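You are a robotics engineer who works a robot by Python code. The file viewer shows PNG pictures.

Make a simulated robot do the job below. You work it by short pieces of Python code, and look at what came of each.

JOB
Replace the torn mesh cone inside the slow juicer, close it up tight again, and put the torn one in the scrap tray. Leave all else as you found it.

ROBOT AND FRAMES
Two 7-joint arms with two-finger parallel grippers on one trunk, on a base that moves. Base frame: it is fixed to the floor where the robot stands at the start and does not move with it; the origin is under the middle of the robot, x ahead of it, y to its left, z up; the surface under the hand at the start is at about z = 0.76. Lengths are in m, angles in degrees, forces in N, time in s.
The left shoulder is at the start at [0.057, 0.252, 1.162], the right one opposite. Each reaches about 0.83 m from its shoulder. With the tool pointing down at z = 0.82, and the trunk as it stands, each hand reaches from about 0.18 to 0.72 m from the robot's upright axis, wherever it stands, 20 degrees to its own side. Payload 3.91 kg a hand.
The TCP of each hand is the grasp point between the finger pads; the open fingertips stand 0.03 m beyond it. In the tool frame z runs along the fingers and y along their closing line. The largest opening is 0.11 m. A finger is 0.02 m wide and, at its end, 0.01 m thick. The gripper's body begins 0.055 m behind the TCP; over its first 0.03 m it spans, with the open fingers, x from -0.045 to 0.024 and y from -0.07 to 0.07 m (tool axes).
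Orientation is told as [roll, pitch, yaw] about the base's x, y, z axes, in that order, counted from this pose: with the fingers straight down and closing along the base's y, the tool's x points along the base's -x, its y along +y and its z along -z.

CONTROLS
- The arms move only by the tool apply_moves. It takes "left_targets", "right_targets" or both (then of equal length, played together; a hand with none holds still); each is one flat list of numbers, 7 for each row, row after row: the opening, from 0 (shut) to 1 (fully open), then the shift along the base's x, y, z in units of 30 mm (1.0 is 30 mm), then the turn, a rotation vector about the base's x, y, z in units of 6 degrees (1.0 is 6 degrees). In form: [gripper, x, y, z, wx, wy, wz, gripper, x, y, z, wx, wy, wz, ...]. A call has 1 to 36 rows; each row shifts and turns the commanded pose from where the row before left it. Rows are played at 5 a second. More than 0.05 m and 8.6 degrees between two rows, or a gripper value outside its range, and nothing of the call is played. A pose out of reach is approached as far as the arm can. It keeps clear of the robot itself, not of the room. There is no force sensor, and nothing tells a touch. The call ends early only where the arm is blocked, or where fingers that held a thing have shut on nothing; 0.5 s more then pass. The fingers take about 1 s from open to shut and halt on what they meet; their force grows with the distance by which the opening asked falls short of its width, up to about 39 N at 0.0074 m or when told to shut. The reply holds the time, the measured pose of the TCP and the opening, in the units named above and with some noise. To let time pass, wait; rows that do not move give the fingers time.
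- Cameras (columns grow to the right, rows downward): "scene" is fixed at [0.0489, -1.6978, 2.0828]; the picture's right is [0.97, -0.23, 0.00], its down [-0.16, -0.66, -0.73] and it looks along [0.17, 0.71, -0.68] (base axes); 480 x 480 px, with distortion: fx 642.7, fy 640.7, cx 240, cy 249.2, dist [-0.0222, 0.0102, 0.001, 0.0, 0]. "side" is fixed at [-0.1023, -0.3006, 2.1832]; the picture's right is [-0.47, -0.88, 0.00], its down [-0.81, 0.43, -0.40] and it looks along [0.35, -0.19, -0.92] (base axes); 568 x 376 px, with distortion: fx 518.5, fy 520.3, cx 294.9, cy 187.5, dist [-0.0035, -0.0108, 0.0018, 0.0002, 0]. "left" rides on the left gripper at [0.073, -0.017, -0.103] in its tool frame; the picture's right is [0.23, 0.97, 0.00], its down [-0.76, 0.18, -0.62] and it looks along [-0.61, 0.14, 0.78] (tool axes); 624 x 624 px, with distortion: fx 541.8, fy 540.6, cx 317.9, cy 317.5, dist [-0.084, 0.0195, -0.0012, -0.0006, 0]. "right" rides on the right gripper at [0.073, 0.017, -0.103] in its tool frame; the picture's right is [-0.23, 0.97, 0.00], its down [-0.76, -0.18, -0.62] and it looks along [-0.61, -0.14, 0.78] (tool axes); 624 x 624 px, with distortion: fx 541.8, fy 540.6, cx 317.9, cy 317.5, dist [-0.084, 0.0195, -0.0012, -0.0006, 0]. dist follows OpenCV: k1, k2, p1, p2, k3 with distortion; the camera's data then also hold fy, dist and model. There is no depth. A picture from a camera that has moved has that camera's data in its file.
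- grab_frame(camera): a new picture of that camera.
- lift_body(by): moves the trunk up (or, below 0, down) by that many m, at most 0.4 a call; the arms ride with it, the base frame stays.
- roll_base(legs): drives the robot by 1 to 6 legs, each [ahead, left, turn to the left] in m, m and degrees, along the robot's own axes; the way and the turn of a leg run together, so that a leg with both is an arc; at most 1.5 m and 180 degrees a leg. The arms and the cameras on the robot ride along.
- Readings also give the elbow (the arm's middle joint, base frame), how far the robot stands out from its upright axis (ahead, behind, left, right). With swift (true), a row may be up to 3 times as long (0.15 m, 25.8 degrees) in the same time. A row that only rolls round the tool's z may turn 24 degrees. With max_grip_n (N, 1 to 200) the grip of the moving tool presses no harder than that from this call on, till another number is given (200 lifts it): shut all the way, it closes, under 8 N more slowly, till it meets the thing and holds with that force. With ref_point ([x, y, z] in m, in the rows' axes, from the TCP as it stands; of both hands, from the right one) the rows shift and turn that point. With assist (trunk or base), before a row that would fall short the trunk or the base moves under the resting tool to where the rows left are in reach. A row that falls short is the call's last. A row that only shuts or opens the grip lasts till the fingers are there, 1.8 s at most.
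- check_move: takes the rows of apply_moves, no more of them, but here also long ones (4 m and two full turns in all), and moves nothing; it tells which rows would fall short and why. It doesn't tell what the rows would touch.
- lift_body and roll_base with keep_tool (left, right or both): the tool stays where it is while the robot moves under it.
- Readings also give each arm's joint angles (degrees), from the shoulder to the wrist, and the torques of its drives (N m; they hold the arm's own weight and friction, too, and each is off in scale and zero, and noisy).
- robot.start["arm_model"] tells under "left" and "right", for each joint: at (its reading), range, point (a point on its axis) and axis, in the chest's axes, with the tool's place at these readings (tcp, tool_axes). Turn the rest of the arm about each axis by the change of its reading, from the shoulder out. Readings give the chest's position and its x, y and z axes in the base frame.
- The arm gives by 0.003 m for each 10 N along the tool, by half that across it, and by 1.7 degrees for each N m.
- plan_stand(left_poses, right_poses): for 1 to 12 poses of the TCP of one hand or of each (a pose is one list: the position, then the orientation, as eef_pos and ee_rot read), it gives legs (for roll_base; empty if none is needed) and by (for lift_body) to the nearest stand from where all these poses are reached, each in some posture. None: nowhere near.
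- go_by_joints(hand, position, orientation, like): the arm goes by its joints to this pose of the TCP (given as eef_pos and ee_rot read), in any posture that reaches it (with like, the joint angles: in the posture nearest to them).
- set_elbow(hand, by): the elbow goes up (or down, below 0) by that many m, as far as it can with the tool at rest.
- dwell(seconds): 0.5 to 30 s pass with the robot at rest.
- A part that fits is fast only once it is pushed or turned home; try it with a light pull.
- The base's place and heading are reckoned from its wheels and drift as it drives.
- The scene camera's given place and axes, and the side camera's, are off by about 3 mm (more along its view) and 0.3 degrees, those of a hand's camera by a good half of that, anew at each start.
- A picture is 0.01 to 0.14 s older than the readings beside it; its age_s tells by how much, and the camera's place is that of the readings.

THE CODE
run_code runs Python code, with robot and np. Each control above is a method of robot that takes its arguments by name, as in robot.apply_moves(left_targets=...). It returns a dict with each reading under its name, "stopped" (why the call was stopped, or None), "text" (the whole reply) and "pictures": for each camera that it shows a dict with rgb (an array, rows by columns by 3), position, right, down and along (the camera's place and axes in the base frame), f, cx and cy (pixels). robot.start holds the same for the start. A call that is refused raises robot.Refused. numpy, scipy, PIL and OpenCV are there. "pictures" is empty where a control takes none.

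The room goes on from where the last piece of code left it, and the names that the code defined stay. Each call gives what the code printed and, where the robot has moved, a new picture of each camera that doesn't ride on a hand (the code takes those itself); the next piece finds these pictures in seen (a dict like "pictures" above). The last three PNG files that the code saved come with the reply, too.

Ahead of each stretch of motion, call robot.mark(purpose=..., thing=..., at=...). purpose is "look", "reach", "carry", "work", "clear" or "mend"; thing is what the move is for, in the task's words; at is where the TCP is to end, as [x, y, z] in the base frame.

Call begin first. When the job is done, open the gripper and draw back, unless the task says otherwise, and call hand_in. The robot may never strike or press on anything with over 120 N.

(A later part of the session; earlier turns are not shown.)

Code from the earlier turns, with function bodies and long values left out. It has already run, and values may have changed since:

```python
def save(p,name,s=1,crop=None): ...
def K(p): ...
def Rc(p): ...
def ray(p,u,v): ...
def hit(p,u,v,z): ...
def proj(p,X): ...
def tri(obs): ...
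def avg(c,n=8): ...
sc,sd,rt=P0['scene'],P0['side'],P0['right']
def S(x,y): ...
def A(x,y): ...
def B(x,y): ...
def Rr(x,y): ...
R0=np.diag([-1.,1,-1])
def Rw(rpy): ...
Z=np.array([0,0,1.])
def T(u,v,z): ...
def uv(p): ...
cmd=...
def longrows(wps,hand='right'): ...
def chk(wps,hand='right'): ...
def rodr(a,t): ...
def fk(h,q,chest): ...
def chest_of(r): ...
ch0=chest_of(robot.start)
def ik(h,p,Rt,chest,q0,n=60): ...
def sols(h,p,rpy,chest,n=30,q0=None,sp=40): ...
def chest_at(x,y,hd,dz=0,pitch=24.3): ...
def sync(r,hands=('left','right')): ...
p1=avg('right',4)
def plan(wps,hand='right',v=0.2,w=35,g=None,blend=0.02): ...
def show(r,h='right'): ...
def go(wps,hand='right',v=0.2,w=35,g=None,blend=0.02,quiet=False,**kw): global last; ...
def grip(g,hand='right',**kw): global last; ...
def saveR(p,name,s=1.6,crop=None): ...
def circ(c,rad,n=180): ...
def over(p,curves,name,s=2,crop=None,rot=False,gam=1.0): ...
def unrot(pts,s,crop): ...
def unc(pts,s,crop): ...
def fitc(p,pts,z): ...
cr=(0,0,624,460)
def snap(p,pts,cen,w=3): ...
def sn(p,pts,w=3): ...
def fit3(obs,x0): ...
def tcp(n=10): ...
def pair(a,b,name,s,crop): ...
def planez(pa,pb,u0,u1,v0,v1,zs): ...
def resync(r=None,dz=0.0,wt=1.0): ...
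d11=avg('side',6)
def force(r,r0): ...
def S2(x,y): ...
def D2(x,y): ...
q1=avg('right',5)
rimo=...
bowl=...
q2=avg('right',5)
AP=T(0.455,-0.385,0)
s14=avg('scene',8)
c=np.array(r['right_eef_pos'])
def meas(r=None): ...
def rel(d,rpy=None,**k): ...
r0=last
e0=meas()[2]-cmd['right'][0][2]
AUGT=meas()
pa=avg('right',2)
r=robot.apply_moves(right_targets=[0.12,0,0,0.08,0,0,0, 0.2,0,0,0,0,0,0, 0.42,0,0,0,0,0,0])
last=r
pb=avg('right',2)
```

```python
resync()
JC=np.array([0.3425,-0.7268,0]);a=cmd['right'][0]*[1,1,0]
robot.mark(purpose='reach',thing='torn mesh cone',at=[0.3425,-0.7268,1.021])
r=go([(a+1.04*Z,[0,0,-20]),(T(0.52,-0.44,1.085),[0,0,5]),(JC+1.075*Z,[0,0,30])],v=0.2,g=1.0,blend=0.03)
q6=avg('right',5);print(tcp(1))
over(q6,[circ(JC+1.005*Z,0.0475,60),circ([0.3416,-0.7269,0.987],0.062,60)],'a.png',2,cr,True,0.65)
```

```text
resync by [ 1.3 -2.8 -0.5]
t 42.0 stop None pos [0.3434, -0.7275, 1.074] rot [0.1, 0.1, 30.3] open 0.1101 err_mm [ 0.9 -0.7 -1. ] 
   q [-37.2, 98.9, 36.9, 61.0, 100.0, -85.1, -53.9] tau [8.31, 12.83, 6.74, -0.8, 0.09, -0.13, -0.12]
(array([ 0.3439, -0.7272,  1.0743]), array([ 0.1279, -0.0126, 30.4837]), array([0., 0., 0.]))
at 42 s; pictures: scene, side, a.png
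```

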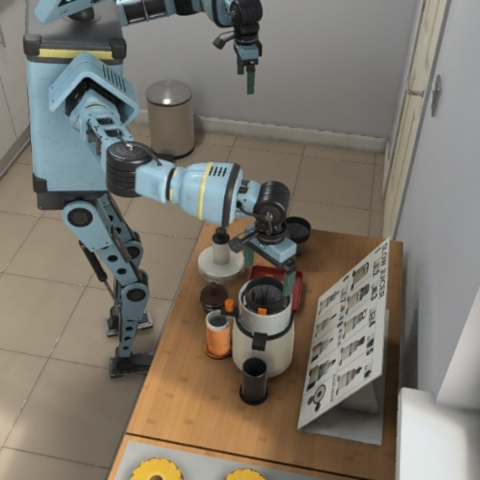

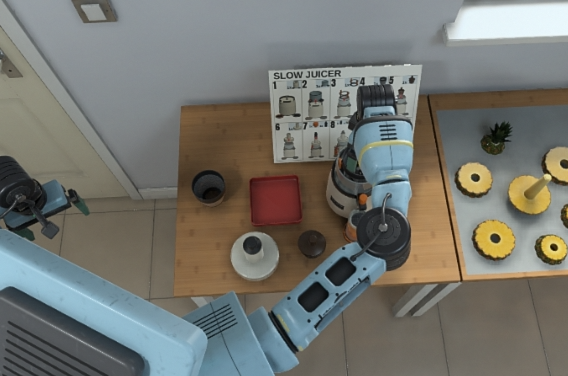

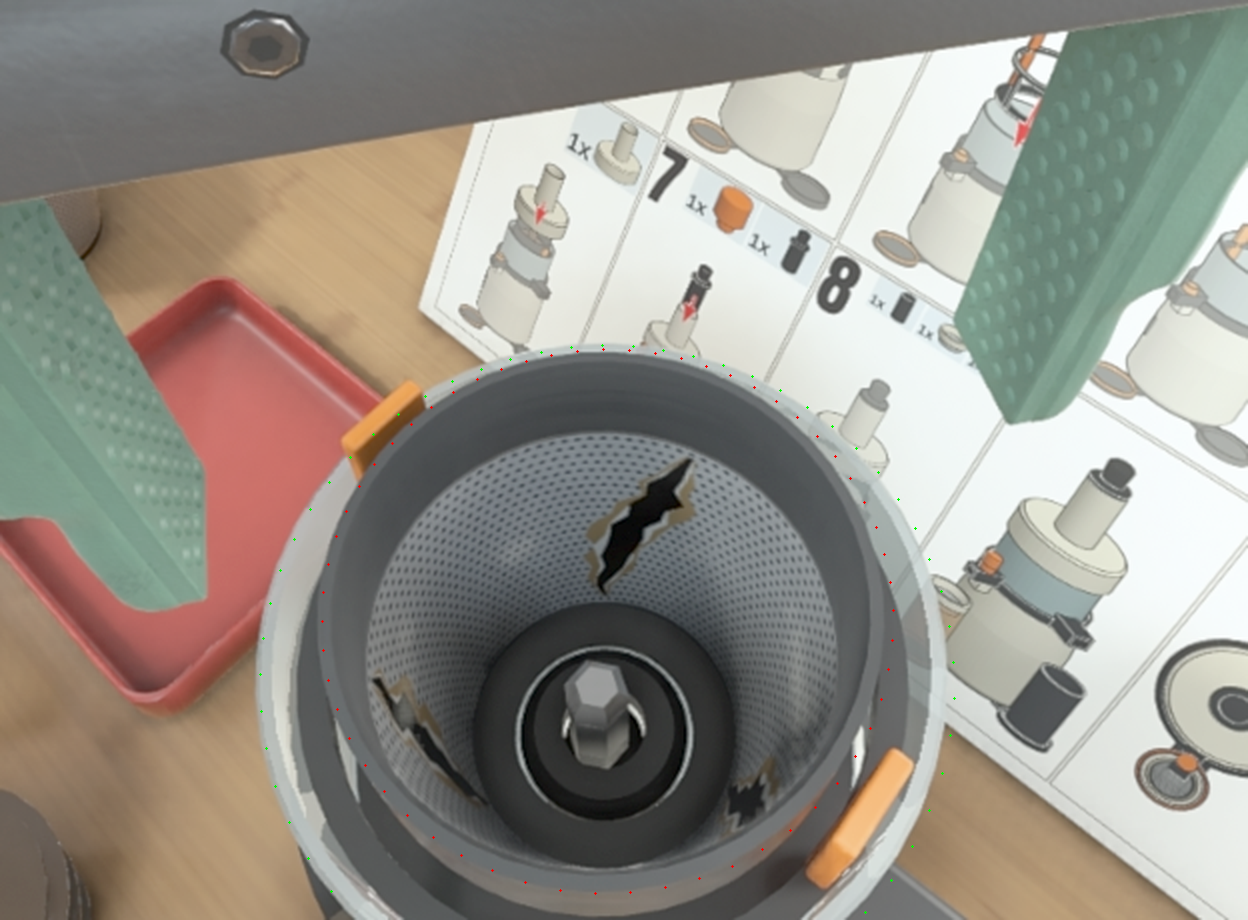

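```python
rimo6=unrot([(318,620),(330,535),(365,468),(440,394),(520,359),(605,350),(690,362),(765,400),(830,468),(870,545),(884,620),(862,722)],2,cr)
bowl6=unrot([(256,685),(268,590),(310,505),(470,370),(605,342),(720,365),(900,520),(935,600),(946,680),(935,760),(885,860),(265,765),(310,860)],2,cr)
rimo2=unrot([(252,500),(262,420),(410,232),(500,192),(610,177),(700,186),(765,208),(935,350),(965,440),(972,510)],2,cr)
bowl2=unrot([(179,590),(190,680),(235,790),(320,880),(215,440),(250,375),(1025,470),(1044,590),(1025,705),(975,805),(890,890)],2,cr)
O=[(q1,sn(q1,rimo,1.5)),(q2,sn(q2,rimo2,1.5)),(q6,sn(q6,rimo6,1.5))];Bw=[(q1,sn(q1,bowl,1.5)),(q2,sn(q2,bowl2,1.5)),(q6,sn(q6,bowl6,1.5))]
for nm,ob in (('cone',O),('bowl',Bw)):
    x,s=fit3(ob[:2],[.342,-.726,1.0,.05]);print(nm,x,s);x,s=fit3(ob,[.342,-.726,1.0,.05]);print(nm,x,s)
    for p,pts in ob: print('   ',fitc(p,pts,x[2]))
for z in (0.94,0.95,0.96): print(hit(q6,*unrot([(597,683)],2,cr)[0],z))
```

```text
cone [ 0.3437 -0.7279  1.0001  0.049 ] 0.00047
cone [ 0.3416 -0.7259  1.0052  0.0474] 0.00079
    (array([ 0.3426, -0.727 ]), np.float64(0.0476), 0.00058)
    (array([ 0.3412, -0.7259]), np.float64(0.0472), 9e-05)
    (array([ 0.342 , -0.7254]), np.float64(0.0472), 0.00027)
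bowl [ 0.3424 -0.7272  0.984   0.0631] 0.00048
bowl [ 0.341  -0.726   0.9892  0.0613] 0.00052
    (array([ 0.341 , -0.7264]), np.float64(0.0614), 0.0005)
    (array([ 0.34  , -0.7251]), np.float64(0.0608), 0.00014)
    (array([ 0.3413, -0.7258]), np.float64(0.061), 0.00022)
[ 0.3457 -0.723   0.94  ]
[ 0.3426 -0.7242  0.95  ]
[ 0.3396 -0.7253  0.96  ]
at 42 s; pictures: none, as the robot has not moved
```

```python
resync();JC=np.array([0.3422,-0.7258,0])
r=go([(JC+1.021*Z,[0,0,30])],v=0.08)
q7=avg('right',4);print(tcp(1))
over(q7,[circ(JC+1.003*Z,0.0478,60),circ([0.3414,-0.726,0.987],0.0618,60)],'a.png',2,cr,True,0.65)
```

```text
resync by [ 1.2 -0.5 -0.9]
t 43.4 stop None pos [0.3413, -0.7267, 1.0224] rot [0.0, 0.0, 30.2] open 0.1101 err_mm [-0.9 -0.9  1.4] 
   q [-47.1, 98.0, 39.4, 61.8, 102.1, -77.6, -53.9] tau [8.12, 10.46, 6.12, -1.26, 0.14, -0.05, -0.14]
(array([ 0.3395, -0.7267,  1.0228]), array([-0.0651, -0.087 , 30.4781]), array([0., 0., 0.]))
at 43 s; pictures: scene, side, a.png
```

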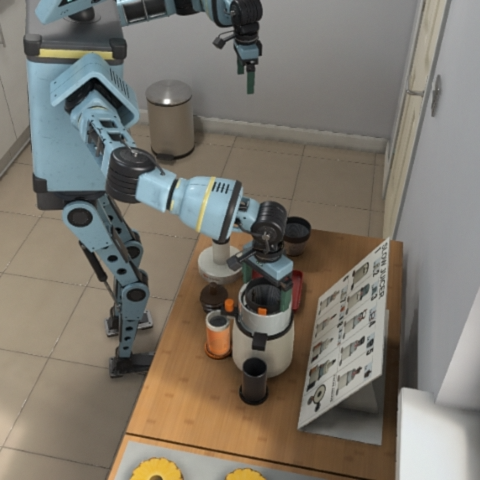

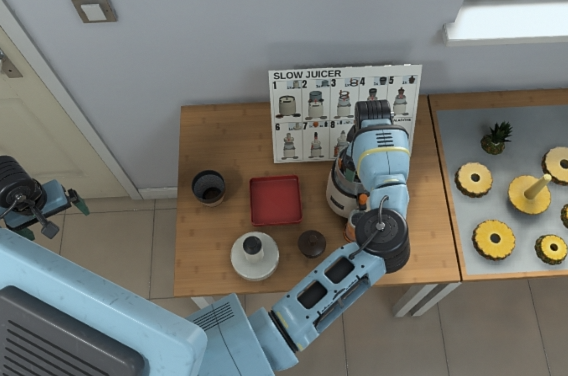

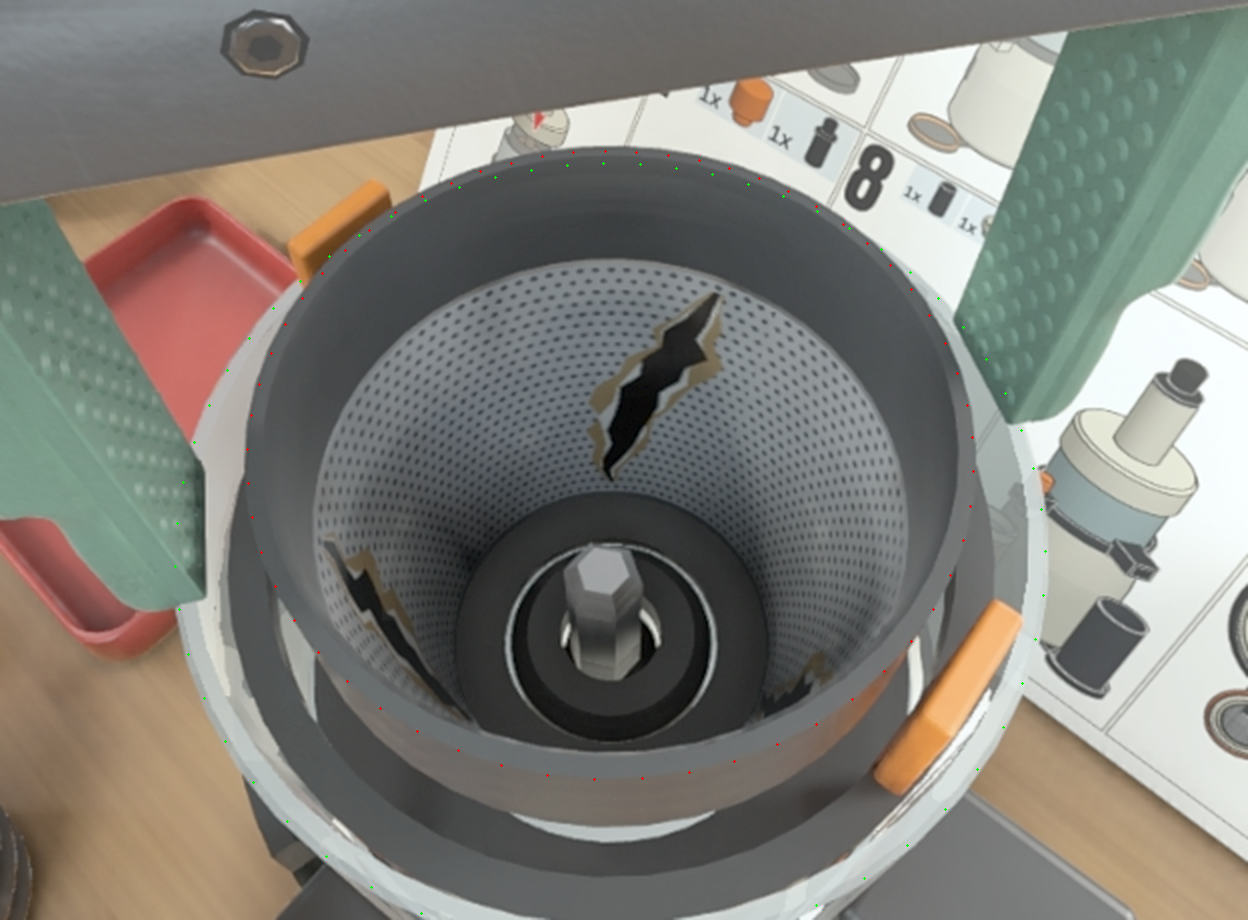

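```python
d=np.array([0.0016,0.0008,-0.0015])
r0=robot.apply_moves(right_targets=[0.95,*map(float,d/0.03),0,0,0, 0,0,0,0,0,0,0],max_grip_n=25);last=r0
cmd['right'][0]=cmd['right'][0]+d;cmd['right'][2]=0;show(r0);CONE=meas();print(CONE)
q8=avg('right',3)
tc=[tri([Rr(*a),(p1,b[0]/1.6-.5,b[1]/1.6-.5),(d11,*c)])[0] for a,b,c in [((265,158),(313,130),(301,221)),((523,195),(552,167),(252,225))]]
print(tc)
TR=np.mean([hit(*Rr(x,y),0.786) for x,y in [(265,158),(523,195),(483,420),(256,390)]],0)*[1,1,0];print(TR,uv(TR))
robot.mark(purpose='carry',thing='torn mesh cone',at=[float(TR[0]),float(TR[1]),0.87])
r=rel([0,0,0.016],v=0.035);print(force(r,r0))
q9=avg('right',3);pair(q8,q9,'a.png',2,(60,0,560,460))
s15=avg('scene',4);pair(s14,s15,'b.png',6,(195,235,315,410))
```

```text
t 44.5 stop None pos [0.3427, -0.7248, 1.0207] rot [-0.2, 0.0, 30.3] open 0.0933 err_mm [-1.1  0.2  1.2] 
   q [-47.8, 98.5, 39.1, 61.7, 102.7, -76.8, -53.8] tau [7.82, 10.56, 6.33, -1.5, 0.17, -0.05, -0.14]
[ 0.3423 -0.7248  1.02  ]
[array([ 0.3344, -0.5509,  0.7864]), array([ 0.3905, -0.4235,  0.7753])]
[ 0.427  -0.5149  0.    ] [ 0.6031 -0.2893  0.    ]
t 45.6 stop None pos [0.3432, -0.725, 1.0367] rot [-0.2, 0.0, 30.4] open 0.0933 err_mm [-0.6  0.   1.2] 
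   q [-44.9, 97.9, 39.6, 62.2, 100.9, -79.7, -53.4] tau [8.66, 10.69, 6.84, -0.86, 0.11, -0.1, -0.09]
[ 0.7 -1.6 -2. ]
at 46 s; pictures: scene, side, a.png, b.png
```

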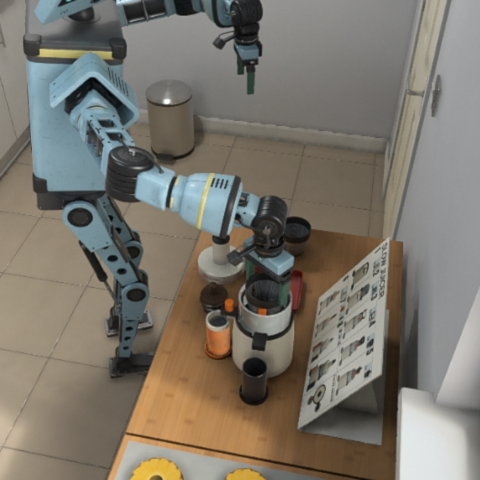

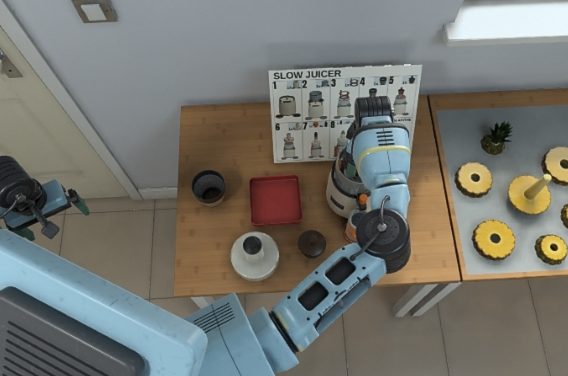

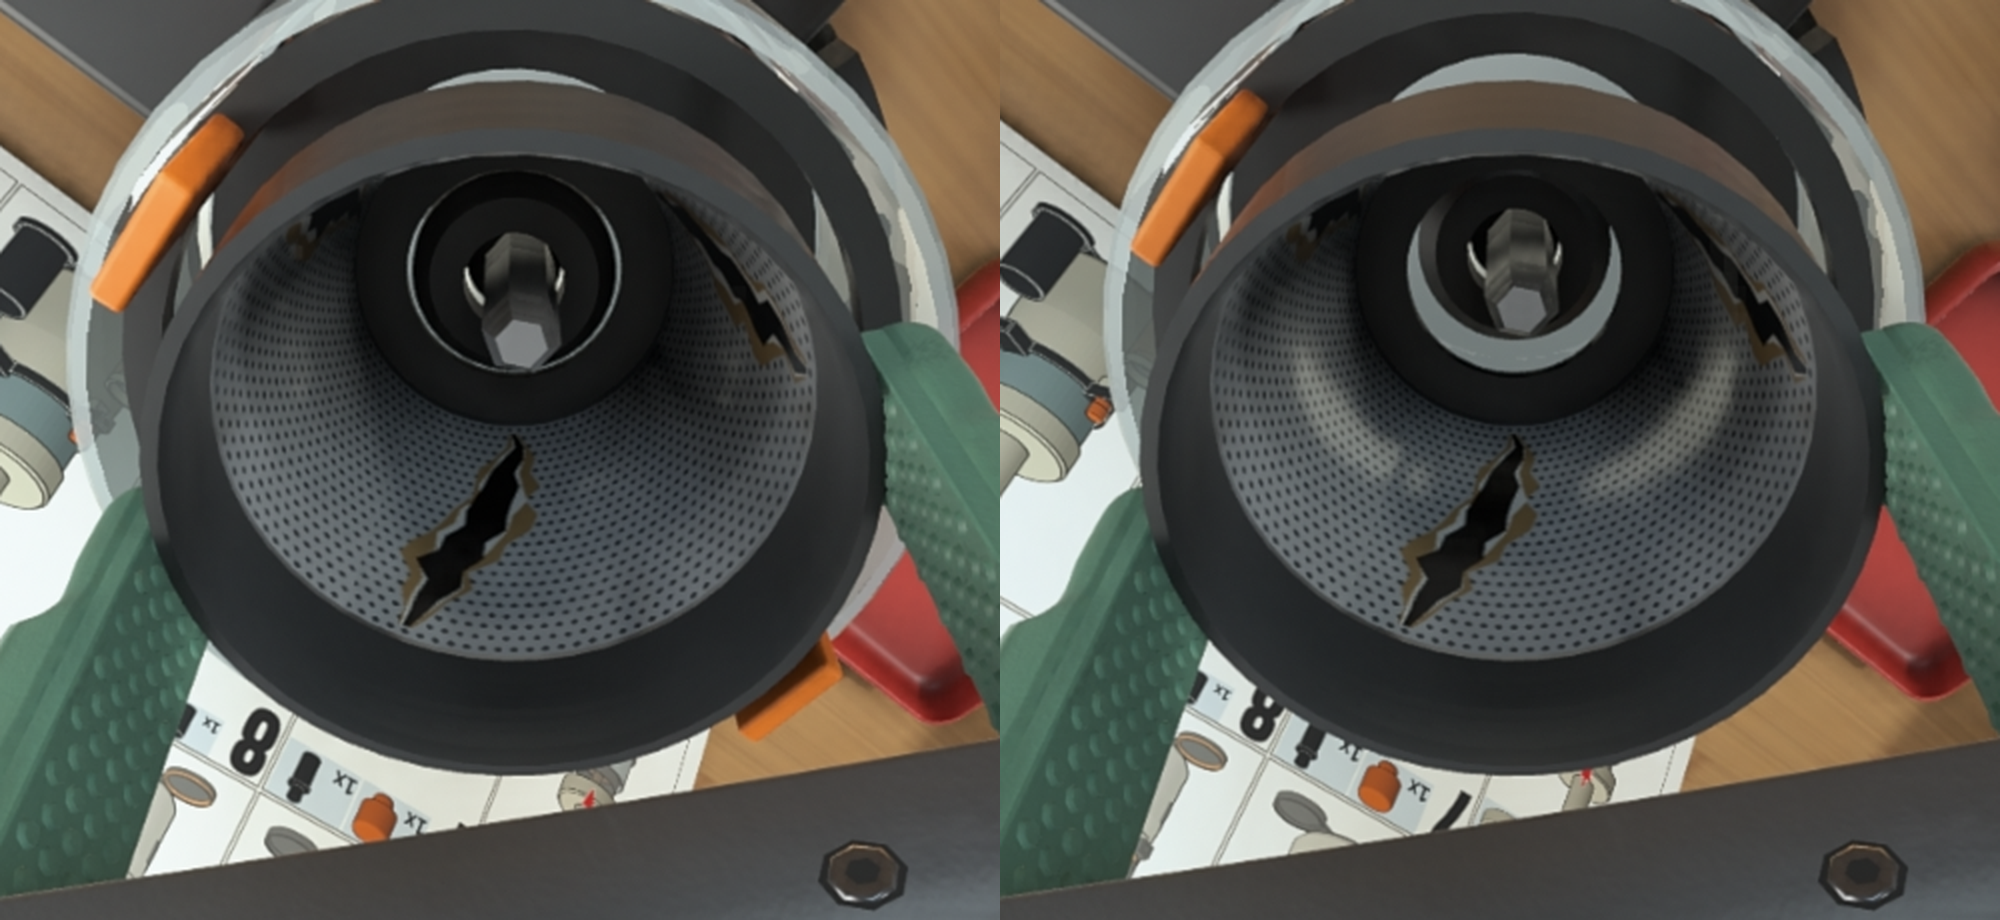

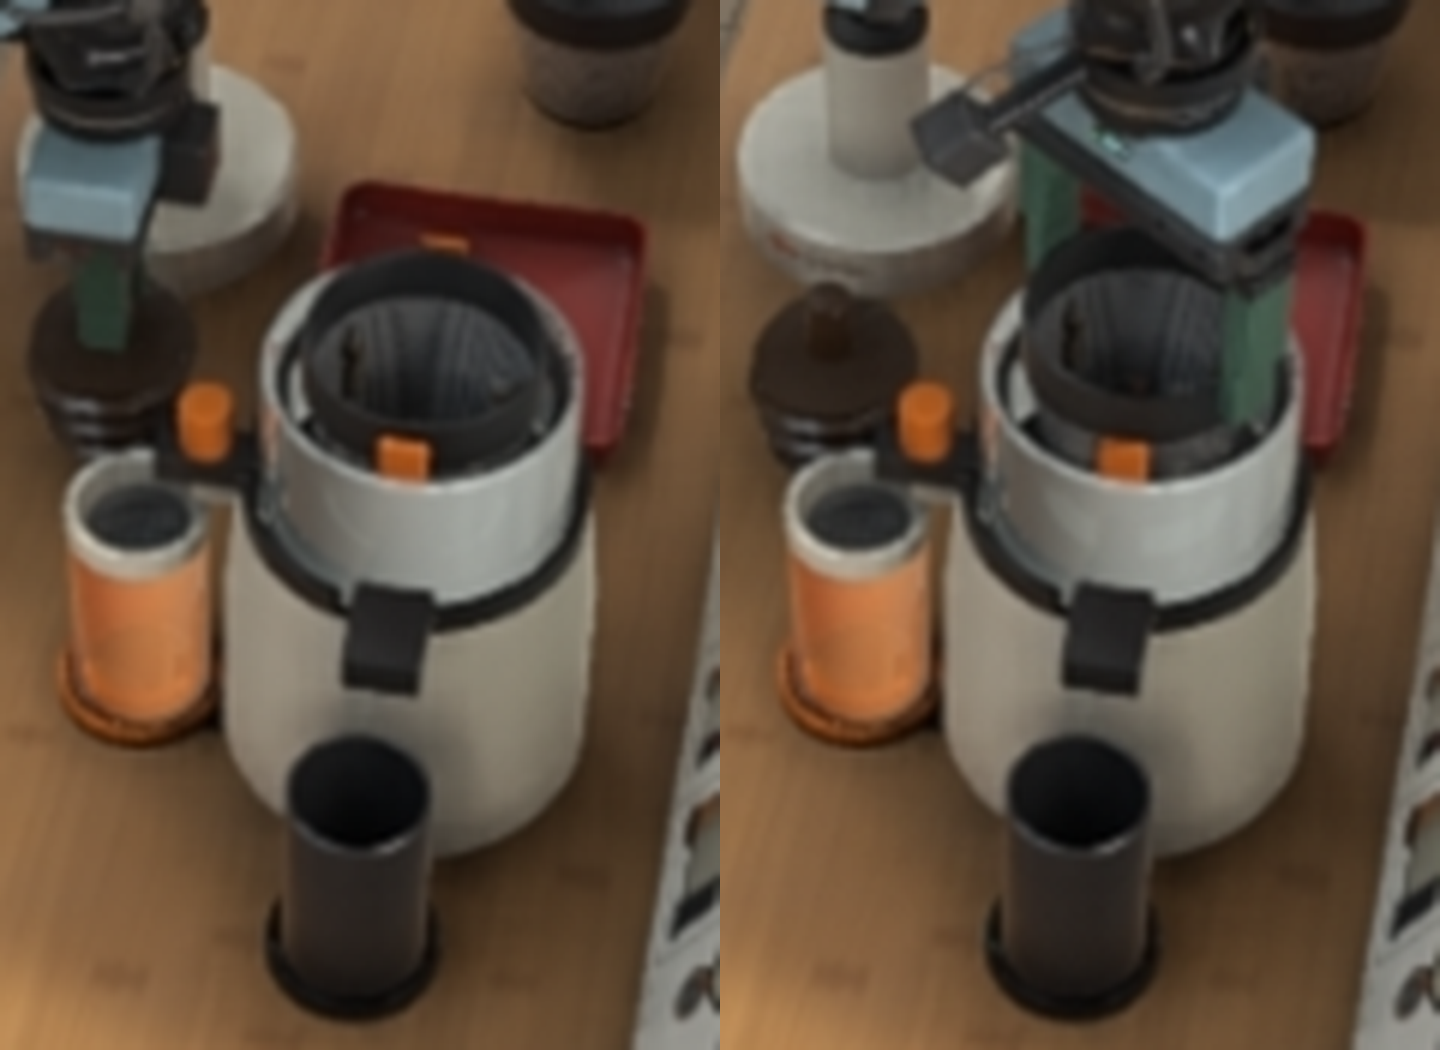

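```python
n0=unc([(607,455),(615,490),(640,513),(680,522),(725,513),(760,485),(775,445)],1.5,(0,0))
n1=unc([(633,410),(641,443),(665,466),(702,475),(745,464),(777,435),(789,400)],1.6,(0,0))
for z in (0.84,0.845,0.85,0.855): print(z,fitc(rt,sn(rt,n0,1.5),z),fitc(p1,sn(p1,n1,1.5),z))
a=cmd['right'][0]*[1,1,0]
r=go([(a+1.15*Z,None),(T(0.606,-0.37,1.14),None),(TR+1.03*Z,None),(TR+0.89*Z,None)],v=0.16,blend=0.03)
print(meas());qa=avg('right',3);over(qa,[],'a.png',1.6,cr,True,0.7)
```

```text
0.84 (array([ 0.54  , -0.3566]), np.float64(0.0494), 0.00062) (array([ 0.5381, -0.3571]), np.float64(0.0489), 0.00039)
0.845 (array([ 0.5359, -0.3573]), np.float64(0.0487), 0.00062) (array([ 0.5348, -0.3577]), np.float64(0.0484), 0.00038)
0.85 (array([ 0.5319, -0.3581]), np.float64(0.0481), 0.00061) (array([ 0.5314, -0.3583]), np.float64(0.0479), 0.00038)
0.855 (array([ 0.5278, -0.3588]), np.float64(0.0474), 0.0006) (array([ 0.5281, -0.3589]), np.float64(0.0473), 0.00038)
t 49.6 stop None pos [0.4264, -0.5136, 0.8922] rot [-0.2, -0.1, 30.3] open 0.0933 err_mm [-0.6  1.3  2.2] 
   q [-62.5, 123.3, 25.0, 82.0, 113.3, -44.6, -20.9] tau [13.93, 4.27, 5.56, -2.42, 0.06, -0.08, -0.12]
[ 0.4264 -0.5144  0.8924]
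at 50 s; pictures: scene, side, a.png
```

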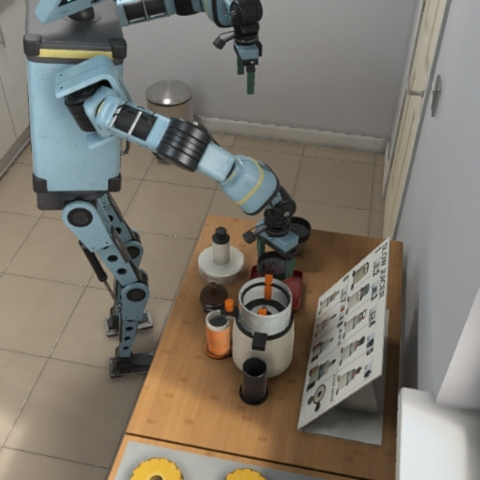

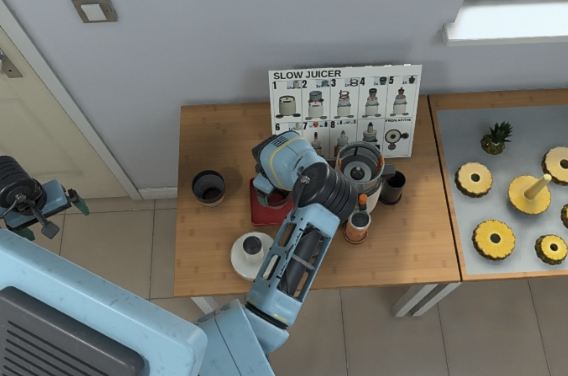

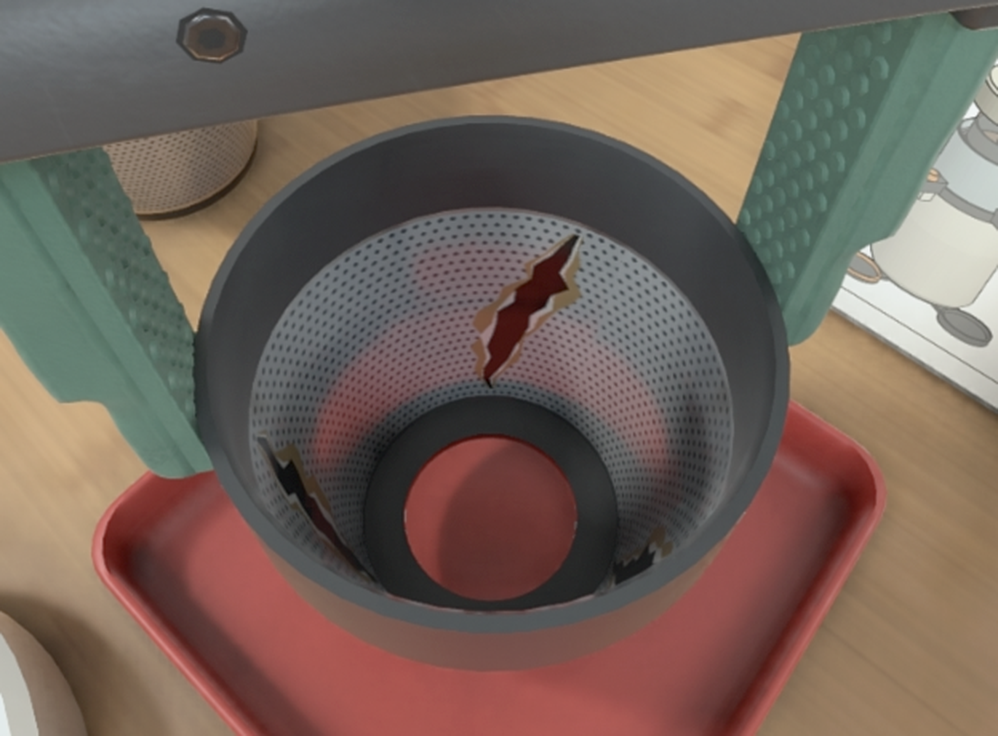

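```python
r0=last;e0=meas()[2]-cmd['right'][0][2]
for dz in [-0.018,-0.003,-0.003]:
    r=rel([0,0,dz],v=0.035);f=force(r,r0);e=meas()[2]-cmd['right'][0][2]-e0;print(f,meas(),round(e*1000,1))
    if f[2]>3.0: break
pa=avg('right',2);over(pa,[],'a.png',1.6,cr,True,0.7)
d16=avg('side',6);over(d16,[],'b.png',10,(320,125,420,225),False,0.7)
```

```text
t 50.8 stop None pos [0.4255, -0.5138, 0.874] rot [-0.2, -0.1, 30.4] open 0.0933 err_mm [-1.5  1.1  2. ] 
   q [-64.7, 126.0, 22.3, 80.3, 117.4, -40.7, -22.9] tau [13.81, 3.43, 4.88, -2.82, 0.12, -0.13, -0.14]
[ 1.   1.6 -0.6] [ 0.4254 -0.514   0.8735] -0.9
t 51.3 stop None pos [0.425, -0.5144, 0.8688] rot [-0.1, 0.0, 30.3] open 0.0933 err_mm [-2.   0.5 -0.2] 
   q [-65.6, 126.2, 22.7, 79.8, 117.6, -40.4, -23.1] tau [14.88, 3.5, 4.73, -2.4, 0.02, -0.01, -0.06]
[ 2.7  1.  -4.2] [ 0.4248 -0.5138  0.8693] -2.1
t 51.9 stop None pos [0.4255, -0.5139, 0.8683] rot [-0.2, 0.0, 30.3] open 0.0933 err_mm [-1.5  1.   2.3] 
   q [-66.0, 126.4, 22.9, 79.5, 117.6, -40.3, -23.1] tau [12.58, 3.44, 4.43, -1.74, 0.3, 0.02, -0.11]
[1.7 0.2 2. ] [ 0.4255 -0.5141  0.8689] 0.5
at 52 s; pictures: scene, side, a.png, b.png
```

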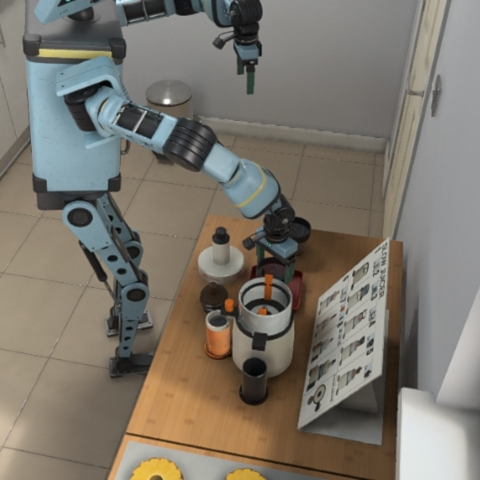

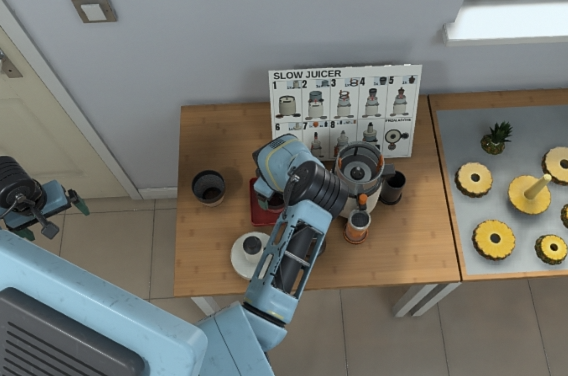

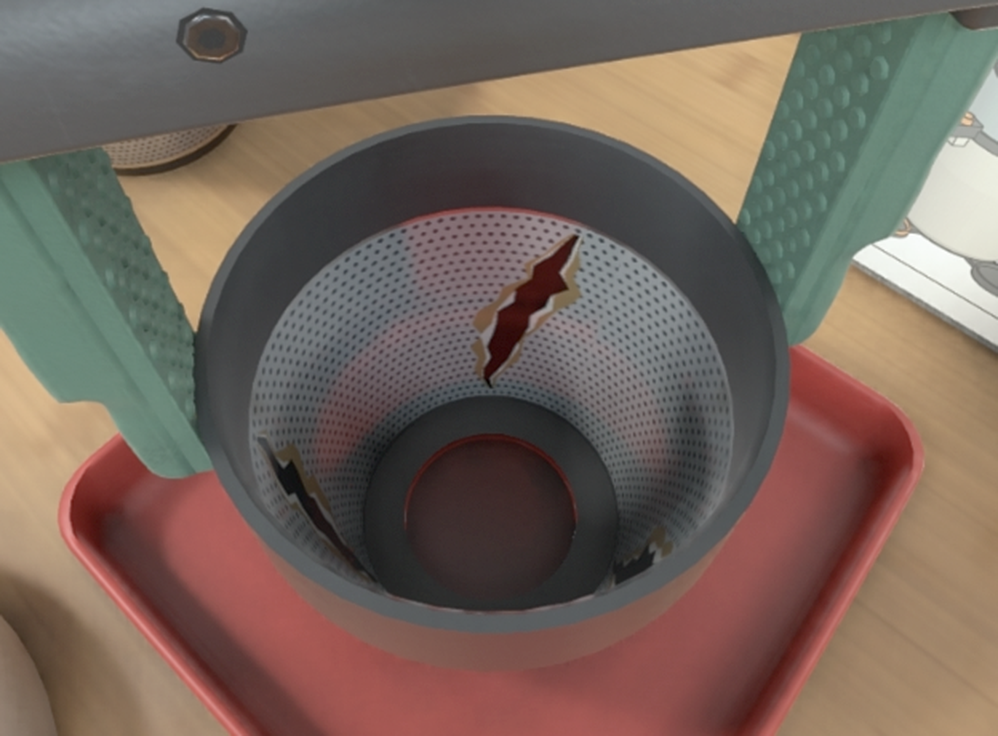

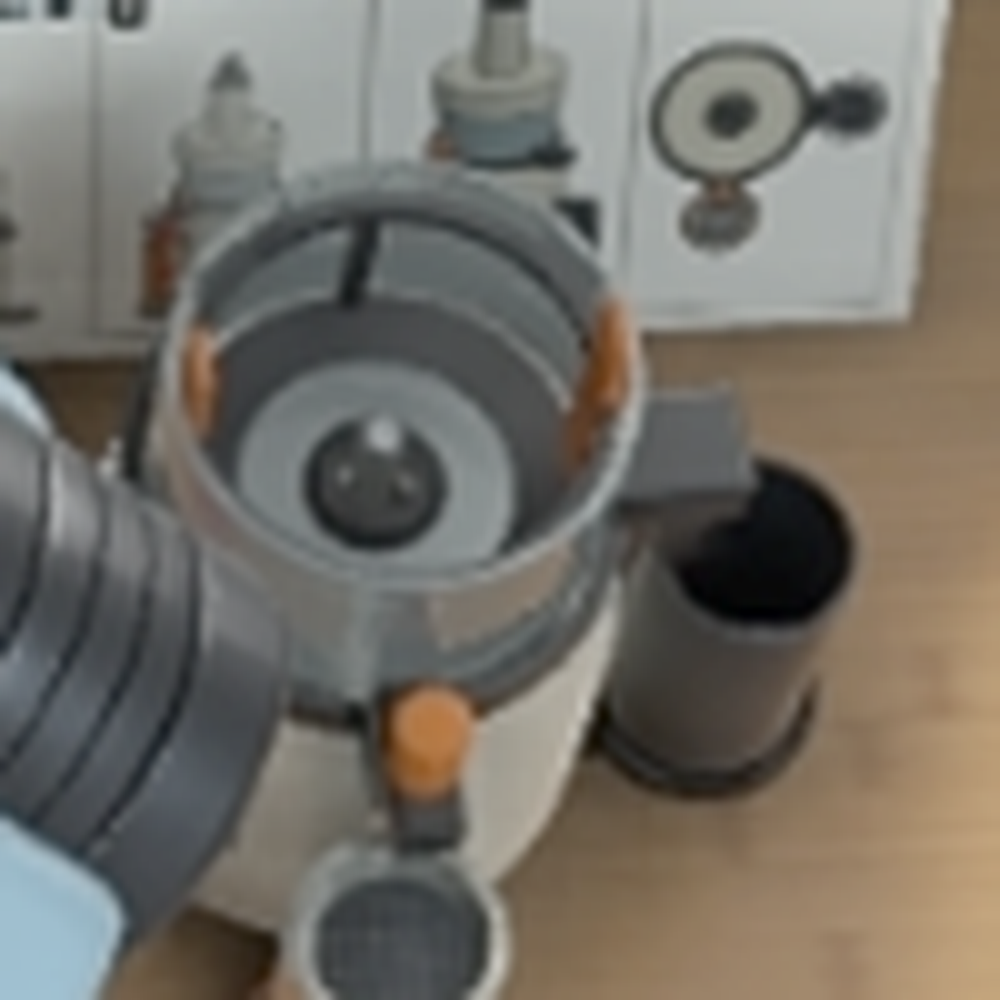

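```python
robot.mark(purpose='clear',thing='torn mesh cone',at=[float(TR[0]),float(TR[1]),0.93])
grip(1.0)
pb=avg('right',2);pair(pa,pb,'a.png',2,(100,0,524,460))
resync()
N=np.array([0.5325,-0.358,0]);a=cmd['right'][0]*[1,1,0]
chk([(a+0.93*Z,[0,0,30]),(N+0.92*Z,[0,0,30]),(N+0.866*Z,[0,0,30]),(N+1.0*Z,[0,0,30]),(T(0.61,-0.35,1.14),[0,0,30]),(JC+1.14*Z,[0,0,30]),(JC+1.02*Z,[0,0,30])]);
```

```text
t 52.6 stop None pos [0.4249, -0.5123, 0.8676] rot [-0.2, 0.0, 30.3] open 0.1099 err_mm [-2.1  2.6  1.6] 
   q [-66.2, 126.4, 22.9, 79.5, 117.6, -40.2, -23.1] tau [13.87, 3.22, 4.34, -2.23, 0.07, -0.01, -0.07]
resync by [-1.5  1.7  1.6]
right hand would fall short: row 2, 3, 4 (row 2: joint 1, 2 at its end (1 is at the shoulder); short by 0.01 m and 0.0 degrees; another posture of the arm reaches the last pose; with assist the robot looks for a place from which the rows are in reach)
at 53 s; pictures: scene, side, a.png
```

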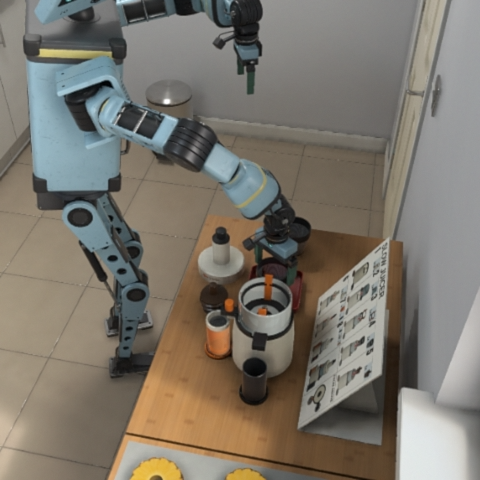

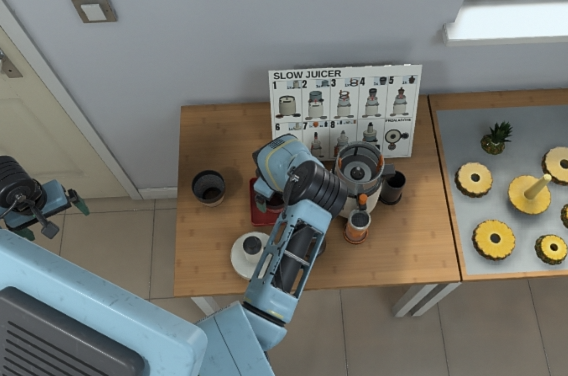

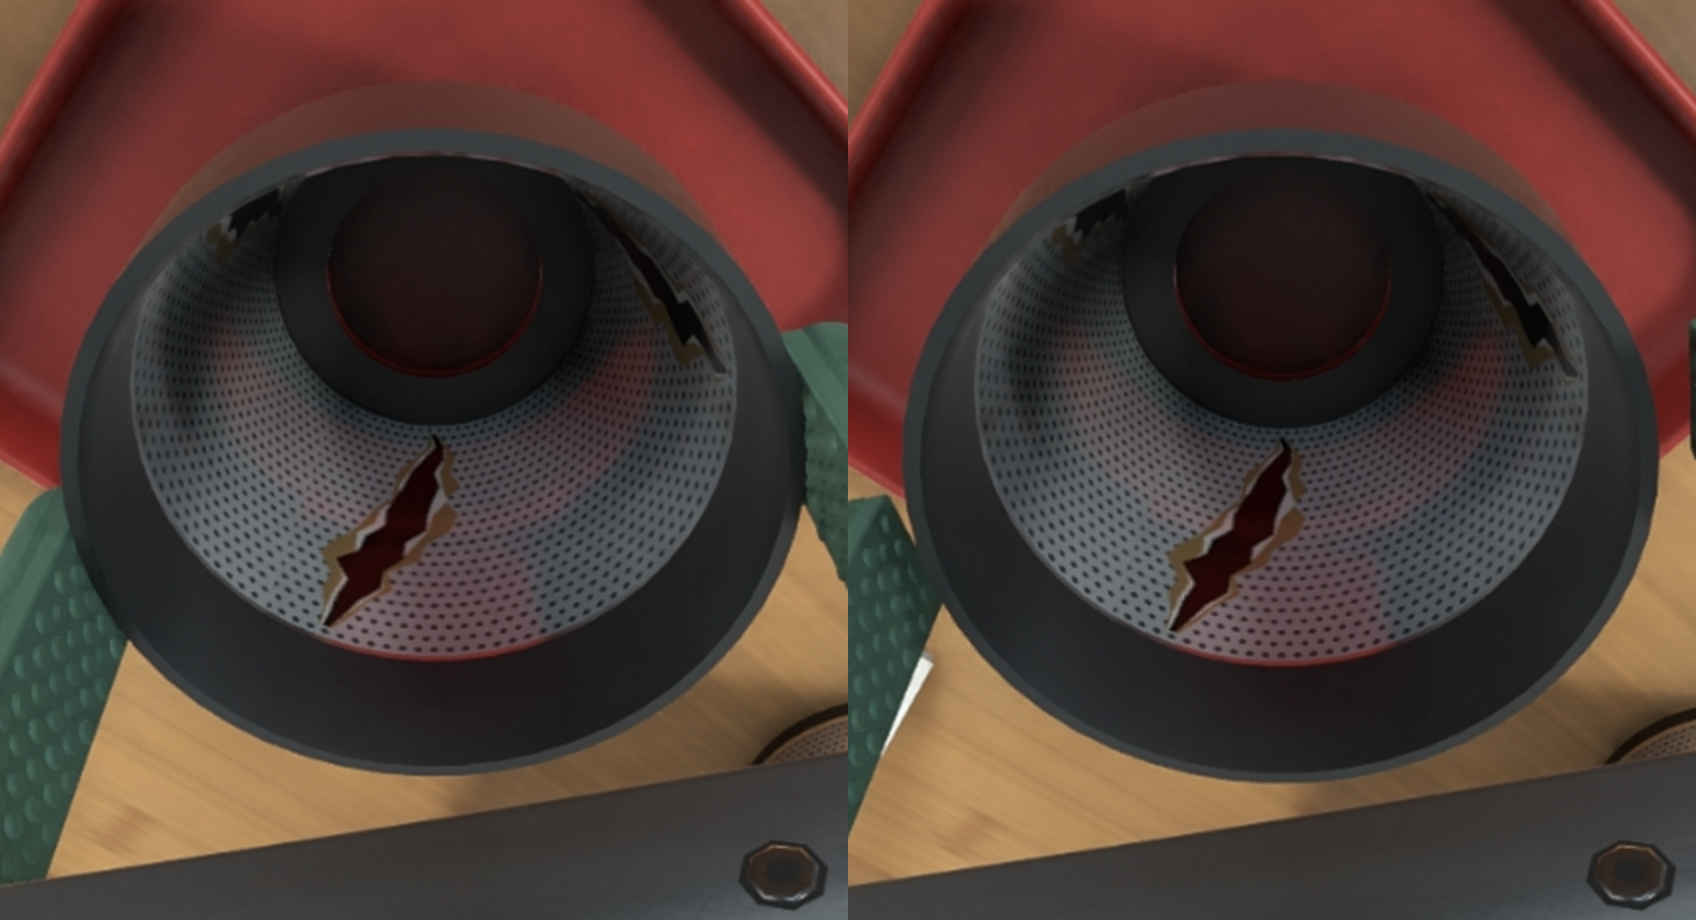

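```python
ch=chest_of(last);qn=np.array(last['right_joint angles']);print(ch,last['trunk travel left (down, up)'])
Rt=Rw([0,0,30]).as_matrix()@R0
qa_,ok=ik('right',a+0.97*Z,Rt,ch,qn);print(qa_,ok)
for like in ([55,45,-55,80,60,-85,20],[75,45,-75,70,65,-85,10],[40,40,-30,70,40,-95,10]):
    qb,ok=ik('right',N+0.96*Z,Rt,ch,like);print(qb,ok)
    for t in np.linspace(0,1,7):
        x,R,pts,_=fk('right',qa_+(qb-qa_)*t,ch);print('   ',uv(x),round(np.degrees(np.arccos(-R[2,2])),1))
ch_hi=ch
def chest_mix(f): return (ch0[0]*(1-f)+ch_hi[0]*f,Rw([0,24.3*(1-f)+8.6*f,0]).as_matrix())
for f in (0,0.25,0.5,0.75):
    print(f)
    for p in (N+0.866*Z,N+0.92*Z,JC+1.14*Z,JC+1.17*Z):
        s=[x for x in sols('right',p,[0,0,30],chest_mix(f),25,qn,20) if x[1][1]>90]
        print('  ',len(s),(round(s[0][0]),s[0][1].round()) if s else None)
```

```text
(array([-0.0124,  0.0001,  1.258 ]), array([[ 0.9889, -0.0001,  0.1489],
       [ 0.0001,  1.    ,  0.    ],
       [-0.1489,  0.    ,  0.9889]])) [-0.508, 0.006]
[-45.8388 122.2905  17.4966  88.1085 114.914  -51.9085 -20.2952] True
[ 67.9567  42.672  -56.2082  74.5684  65.5836 -94.8974  -5.7821] True
code38:8: RuntimeWarning: invalid value encountered in arccos
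  x,R,pts,_=fk('right',qa_+(qb-qa_)*t,ch);print('   ',uv(x),round(np.degrees(np.arccos(-R[2,2])),1))
    [ 0.601  -0.2884  0.97  ] nan
    [ 0.597  -0.4036  0.9979] 3.4
    [ 0.5692 -0.456   0.9707] 0.8
    [ 0.5552 -0.433   0.9178] 5.2
    [ 0.5683 -0.347   0.8816] 9.8
    [ 0.6002 -0.2269  0.8926] 8.9
    [ 0.6334 -0.1027  0.96  ] nan
[ 76.6488  45.7301 -71.9649  74.6252  74.9232 -87.8698  -3.2276] True
    [ 0.601  -0.2884  0.97  ] nan
    [ 0.595  -0.4072  0.9971] 3.2
    [ 0.5646 -0.457   0.966 ] 1.5
    [ 0.5503 -0.4266  0.9103] 7.5
    [ 0.5642 -0.3344  0.8757] 12.3
    [ 0.5967 -0.2154  0.8906] 10.7
    [ 0.6332 -0.1027  0.96  ] nan
[  57.3914   34.2799  -33.098    74.5838   48.5142 -105.5508  -12.7739] True
    [ 0.601  -0.2884  0.97  ] nan
    [ 0.5998 -0.4011  0.9987] 4.1
    [ 0.5749 -0.4575  0.9743] 2.5
    [ 0.5614 -0.4423  0.9226] 1.9
    [ 0.5739 -0.3621  0.884 ] 6.2
    [ 0.6049 -0.2395  0.8918] 6.3
    [ 0.6333 -0.1028  0.96  ] nan
0
   25 (15, array([-51., 132.,  49.,  89., 101., -60.,   4.]))
   25 (18, array([-47., 129.,  54.,  92., 102., -68.,   4.]))
   25 (26, array([ 21., 121., -18.,  63., 127., -87., -62.]))
   25 (24, array([ 19., 123., -16.,  59., 129., -91., -64.]))
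0.25
   25 (10, array([-55., 137.,  41.,  84., 108., -54.,   1.]))
   25 (14, array([-51., 133.,  48.,  87., 105., -63.,   2.]))
   25 (28, array([ 14., 119., -15.,  63., 126., -86., -61.]))
   25 (26, array([ 13., 121., -13.,  59., 127., -89., -63.]))
0.5
   25 (4, array([-62., 141.,  39.,  79., 112., -51.,  -3.]))
   25 (9, array([-57., 137.,  44.,  83., 109., -59.,  -1.]))
   25 (30, array([  6., 117., -11.,  62., 124., -84., -60.]))
   25 (26, array([  5., 121., -13.,  59., 129., -86., -63.]))
0.75
   0 None
   25 (4, array([-61., 143.,  37.,  77., 117., -53.,  -5.]))
   25 (32, array([ -3., 115.,  -7.,  61., 123., -82., -59.]))
   25 (29, array([ -3., 116.,  -5.,  59., 123., -86., -60.]))
at 53 s; pictures: none, as the robot has not moved
```

```python
for tgt in (N+1.01*Z,N+1.04*Z,T(0.615,-0.16,1.0),T(0.61,-0.2,1.0)):
    chk([(a+0.93*Z,[0,0,30]),(tgt,[0,0,30])])
```

```text
every row is in reach
every row is in reach
every row is in reach
every row is in reach
at 53 s; pictures: scene, side
```

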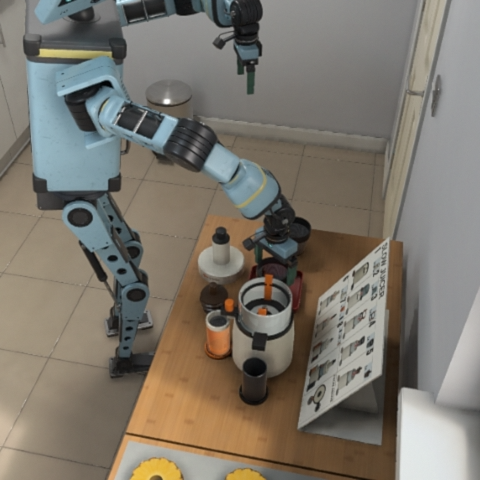

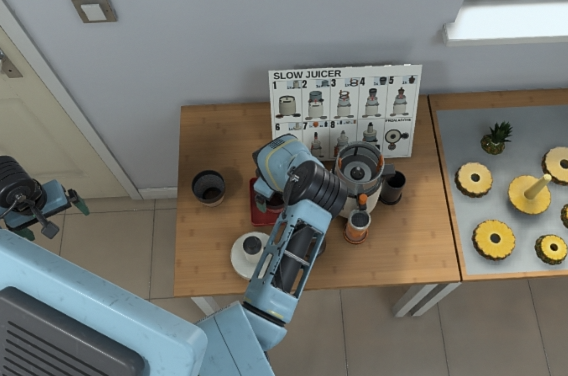

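```python
robot.mark(purpose='reach',thing='new mesh cone',at=[0.5325,-0.358,0.866])
r=go([(a+0.94*Z,[0,0,30]),(N+1.015*Z,[0,0,30])],v=0.18,blend=0.025)
r=robot.lift_body(by=-0.08);last=r;print(r['text'])
cmd['right'][0]=meas();cmd['right'][1]=Rw((np.array(r['right_ee_rot'])+tcp(1)[1]-[0,-0.07,0.2])/2)
n2=avg('right',4);over(n2,[circ(N+0.8485*Z,0.0477,60)],'a.png',2,cr,True,0.7)
```

```text
t 54.9 stop None pos [0.5326, -0.3583, 1.0133] rot [-0.2, 0.1, 30.3] open 0.1099 err_mm [ 0.1 -0.3 -1.7] 
   q [-56.7, 143.9, 34.2, 77.2, 123.0, -58.6, -8.8] tau [18.23, 2.57, 5.46, -3.18, 0.05, 0.02, -0.04]
time: 56.4
left_eef_pos: [0.4557, -0.0275, 1.0958]
left_ee_rot: [-0.1, -0.2, 0.0]
left_opening: 0.1098
left_joint angles: [118.0, 6.5, -74.7, 88.1, -86.3, 105.9, -97.3]
left_joint torques: [12.07, 0.44, 9.87, 1.72, 0.13, 0.07, -0.29]
left_elbow: [0.3866, 0.2605, 1.1955]
right_eef_pos: [0.5321, -0.3592, 0.9365]
right_ee_rot: [-0.3, -0.2, 30.4]
right_opening: 0.1099
right_joint angles: [-37.3, 134.5, 38.1, 91.7, 111.4, -60.6, 1.1]
right_joint torques: [15.65, 4.18, 6.33, -2.78, 0.16, 0.03, -0.14]
right_elbow: [0.2823, -0.4753, 1.2675]
trunk travel left (down, up): [-0.428, 0.086]
robot x, y, heading: [0.0016, -0.0017, -0.1]
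stands out: [0.584, 0.28, 0.326, 0.557]
chest position: [0.0371, 0.0003, 1.1755]
chest axes: [[0.9153, -0.0001, -0.4029], [0.0, 1.0, -0.0002], [0.4029, 0.0001, 0.9153]]
at 56 s; pictures: scene, side, a.png
```

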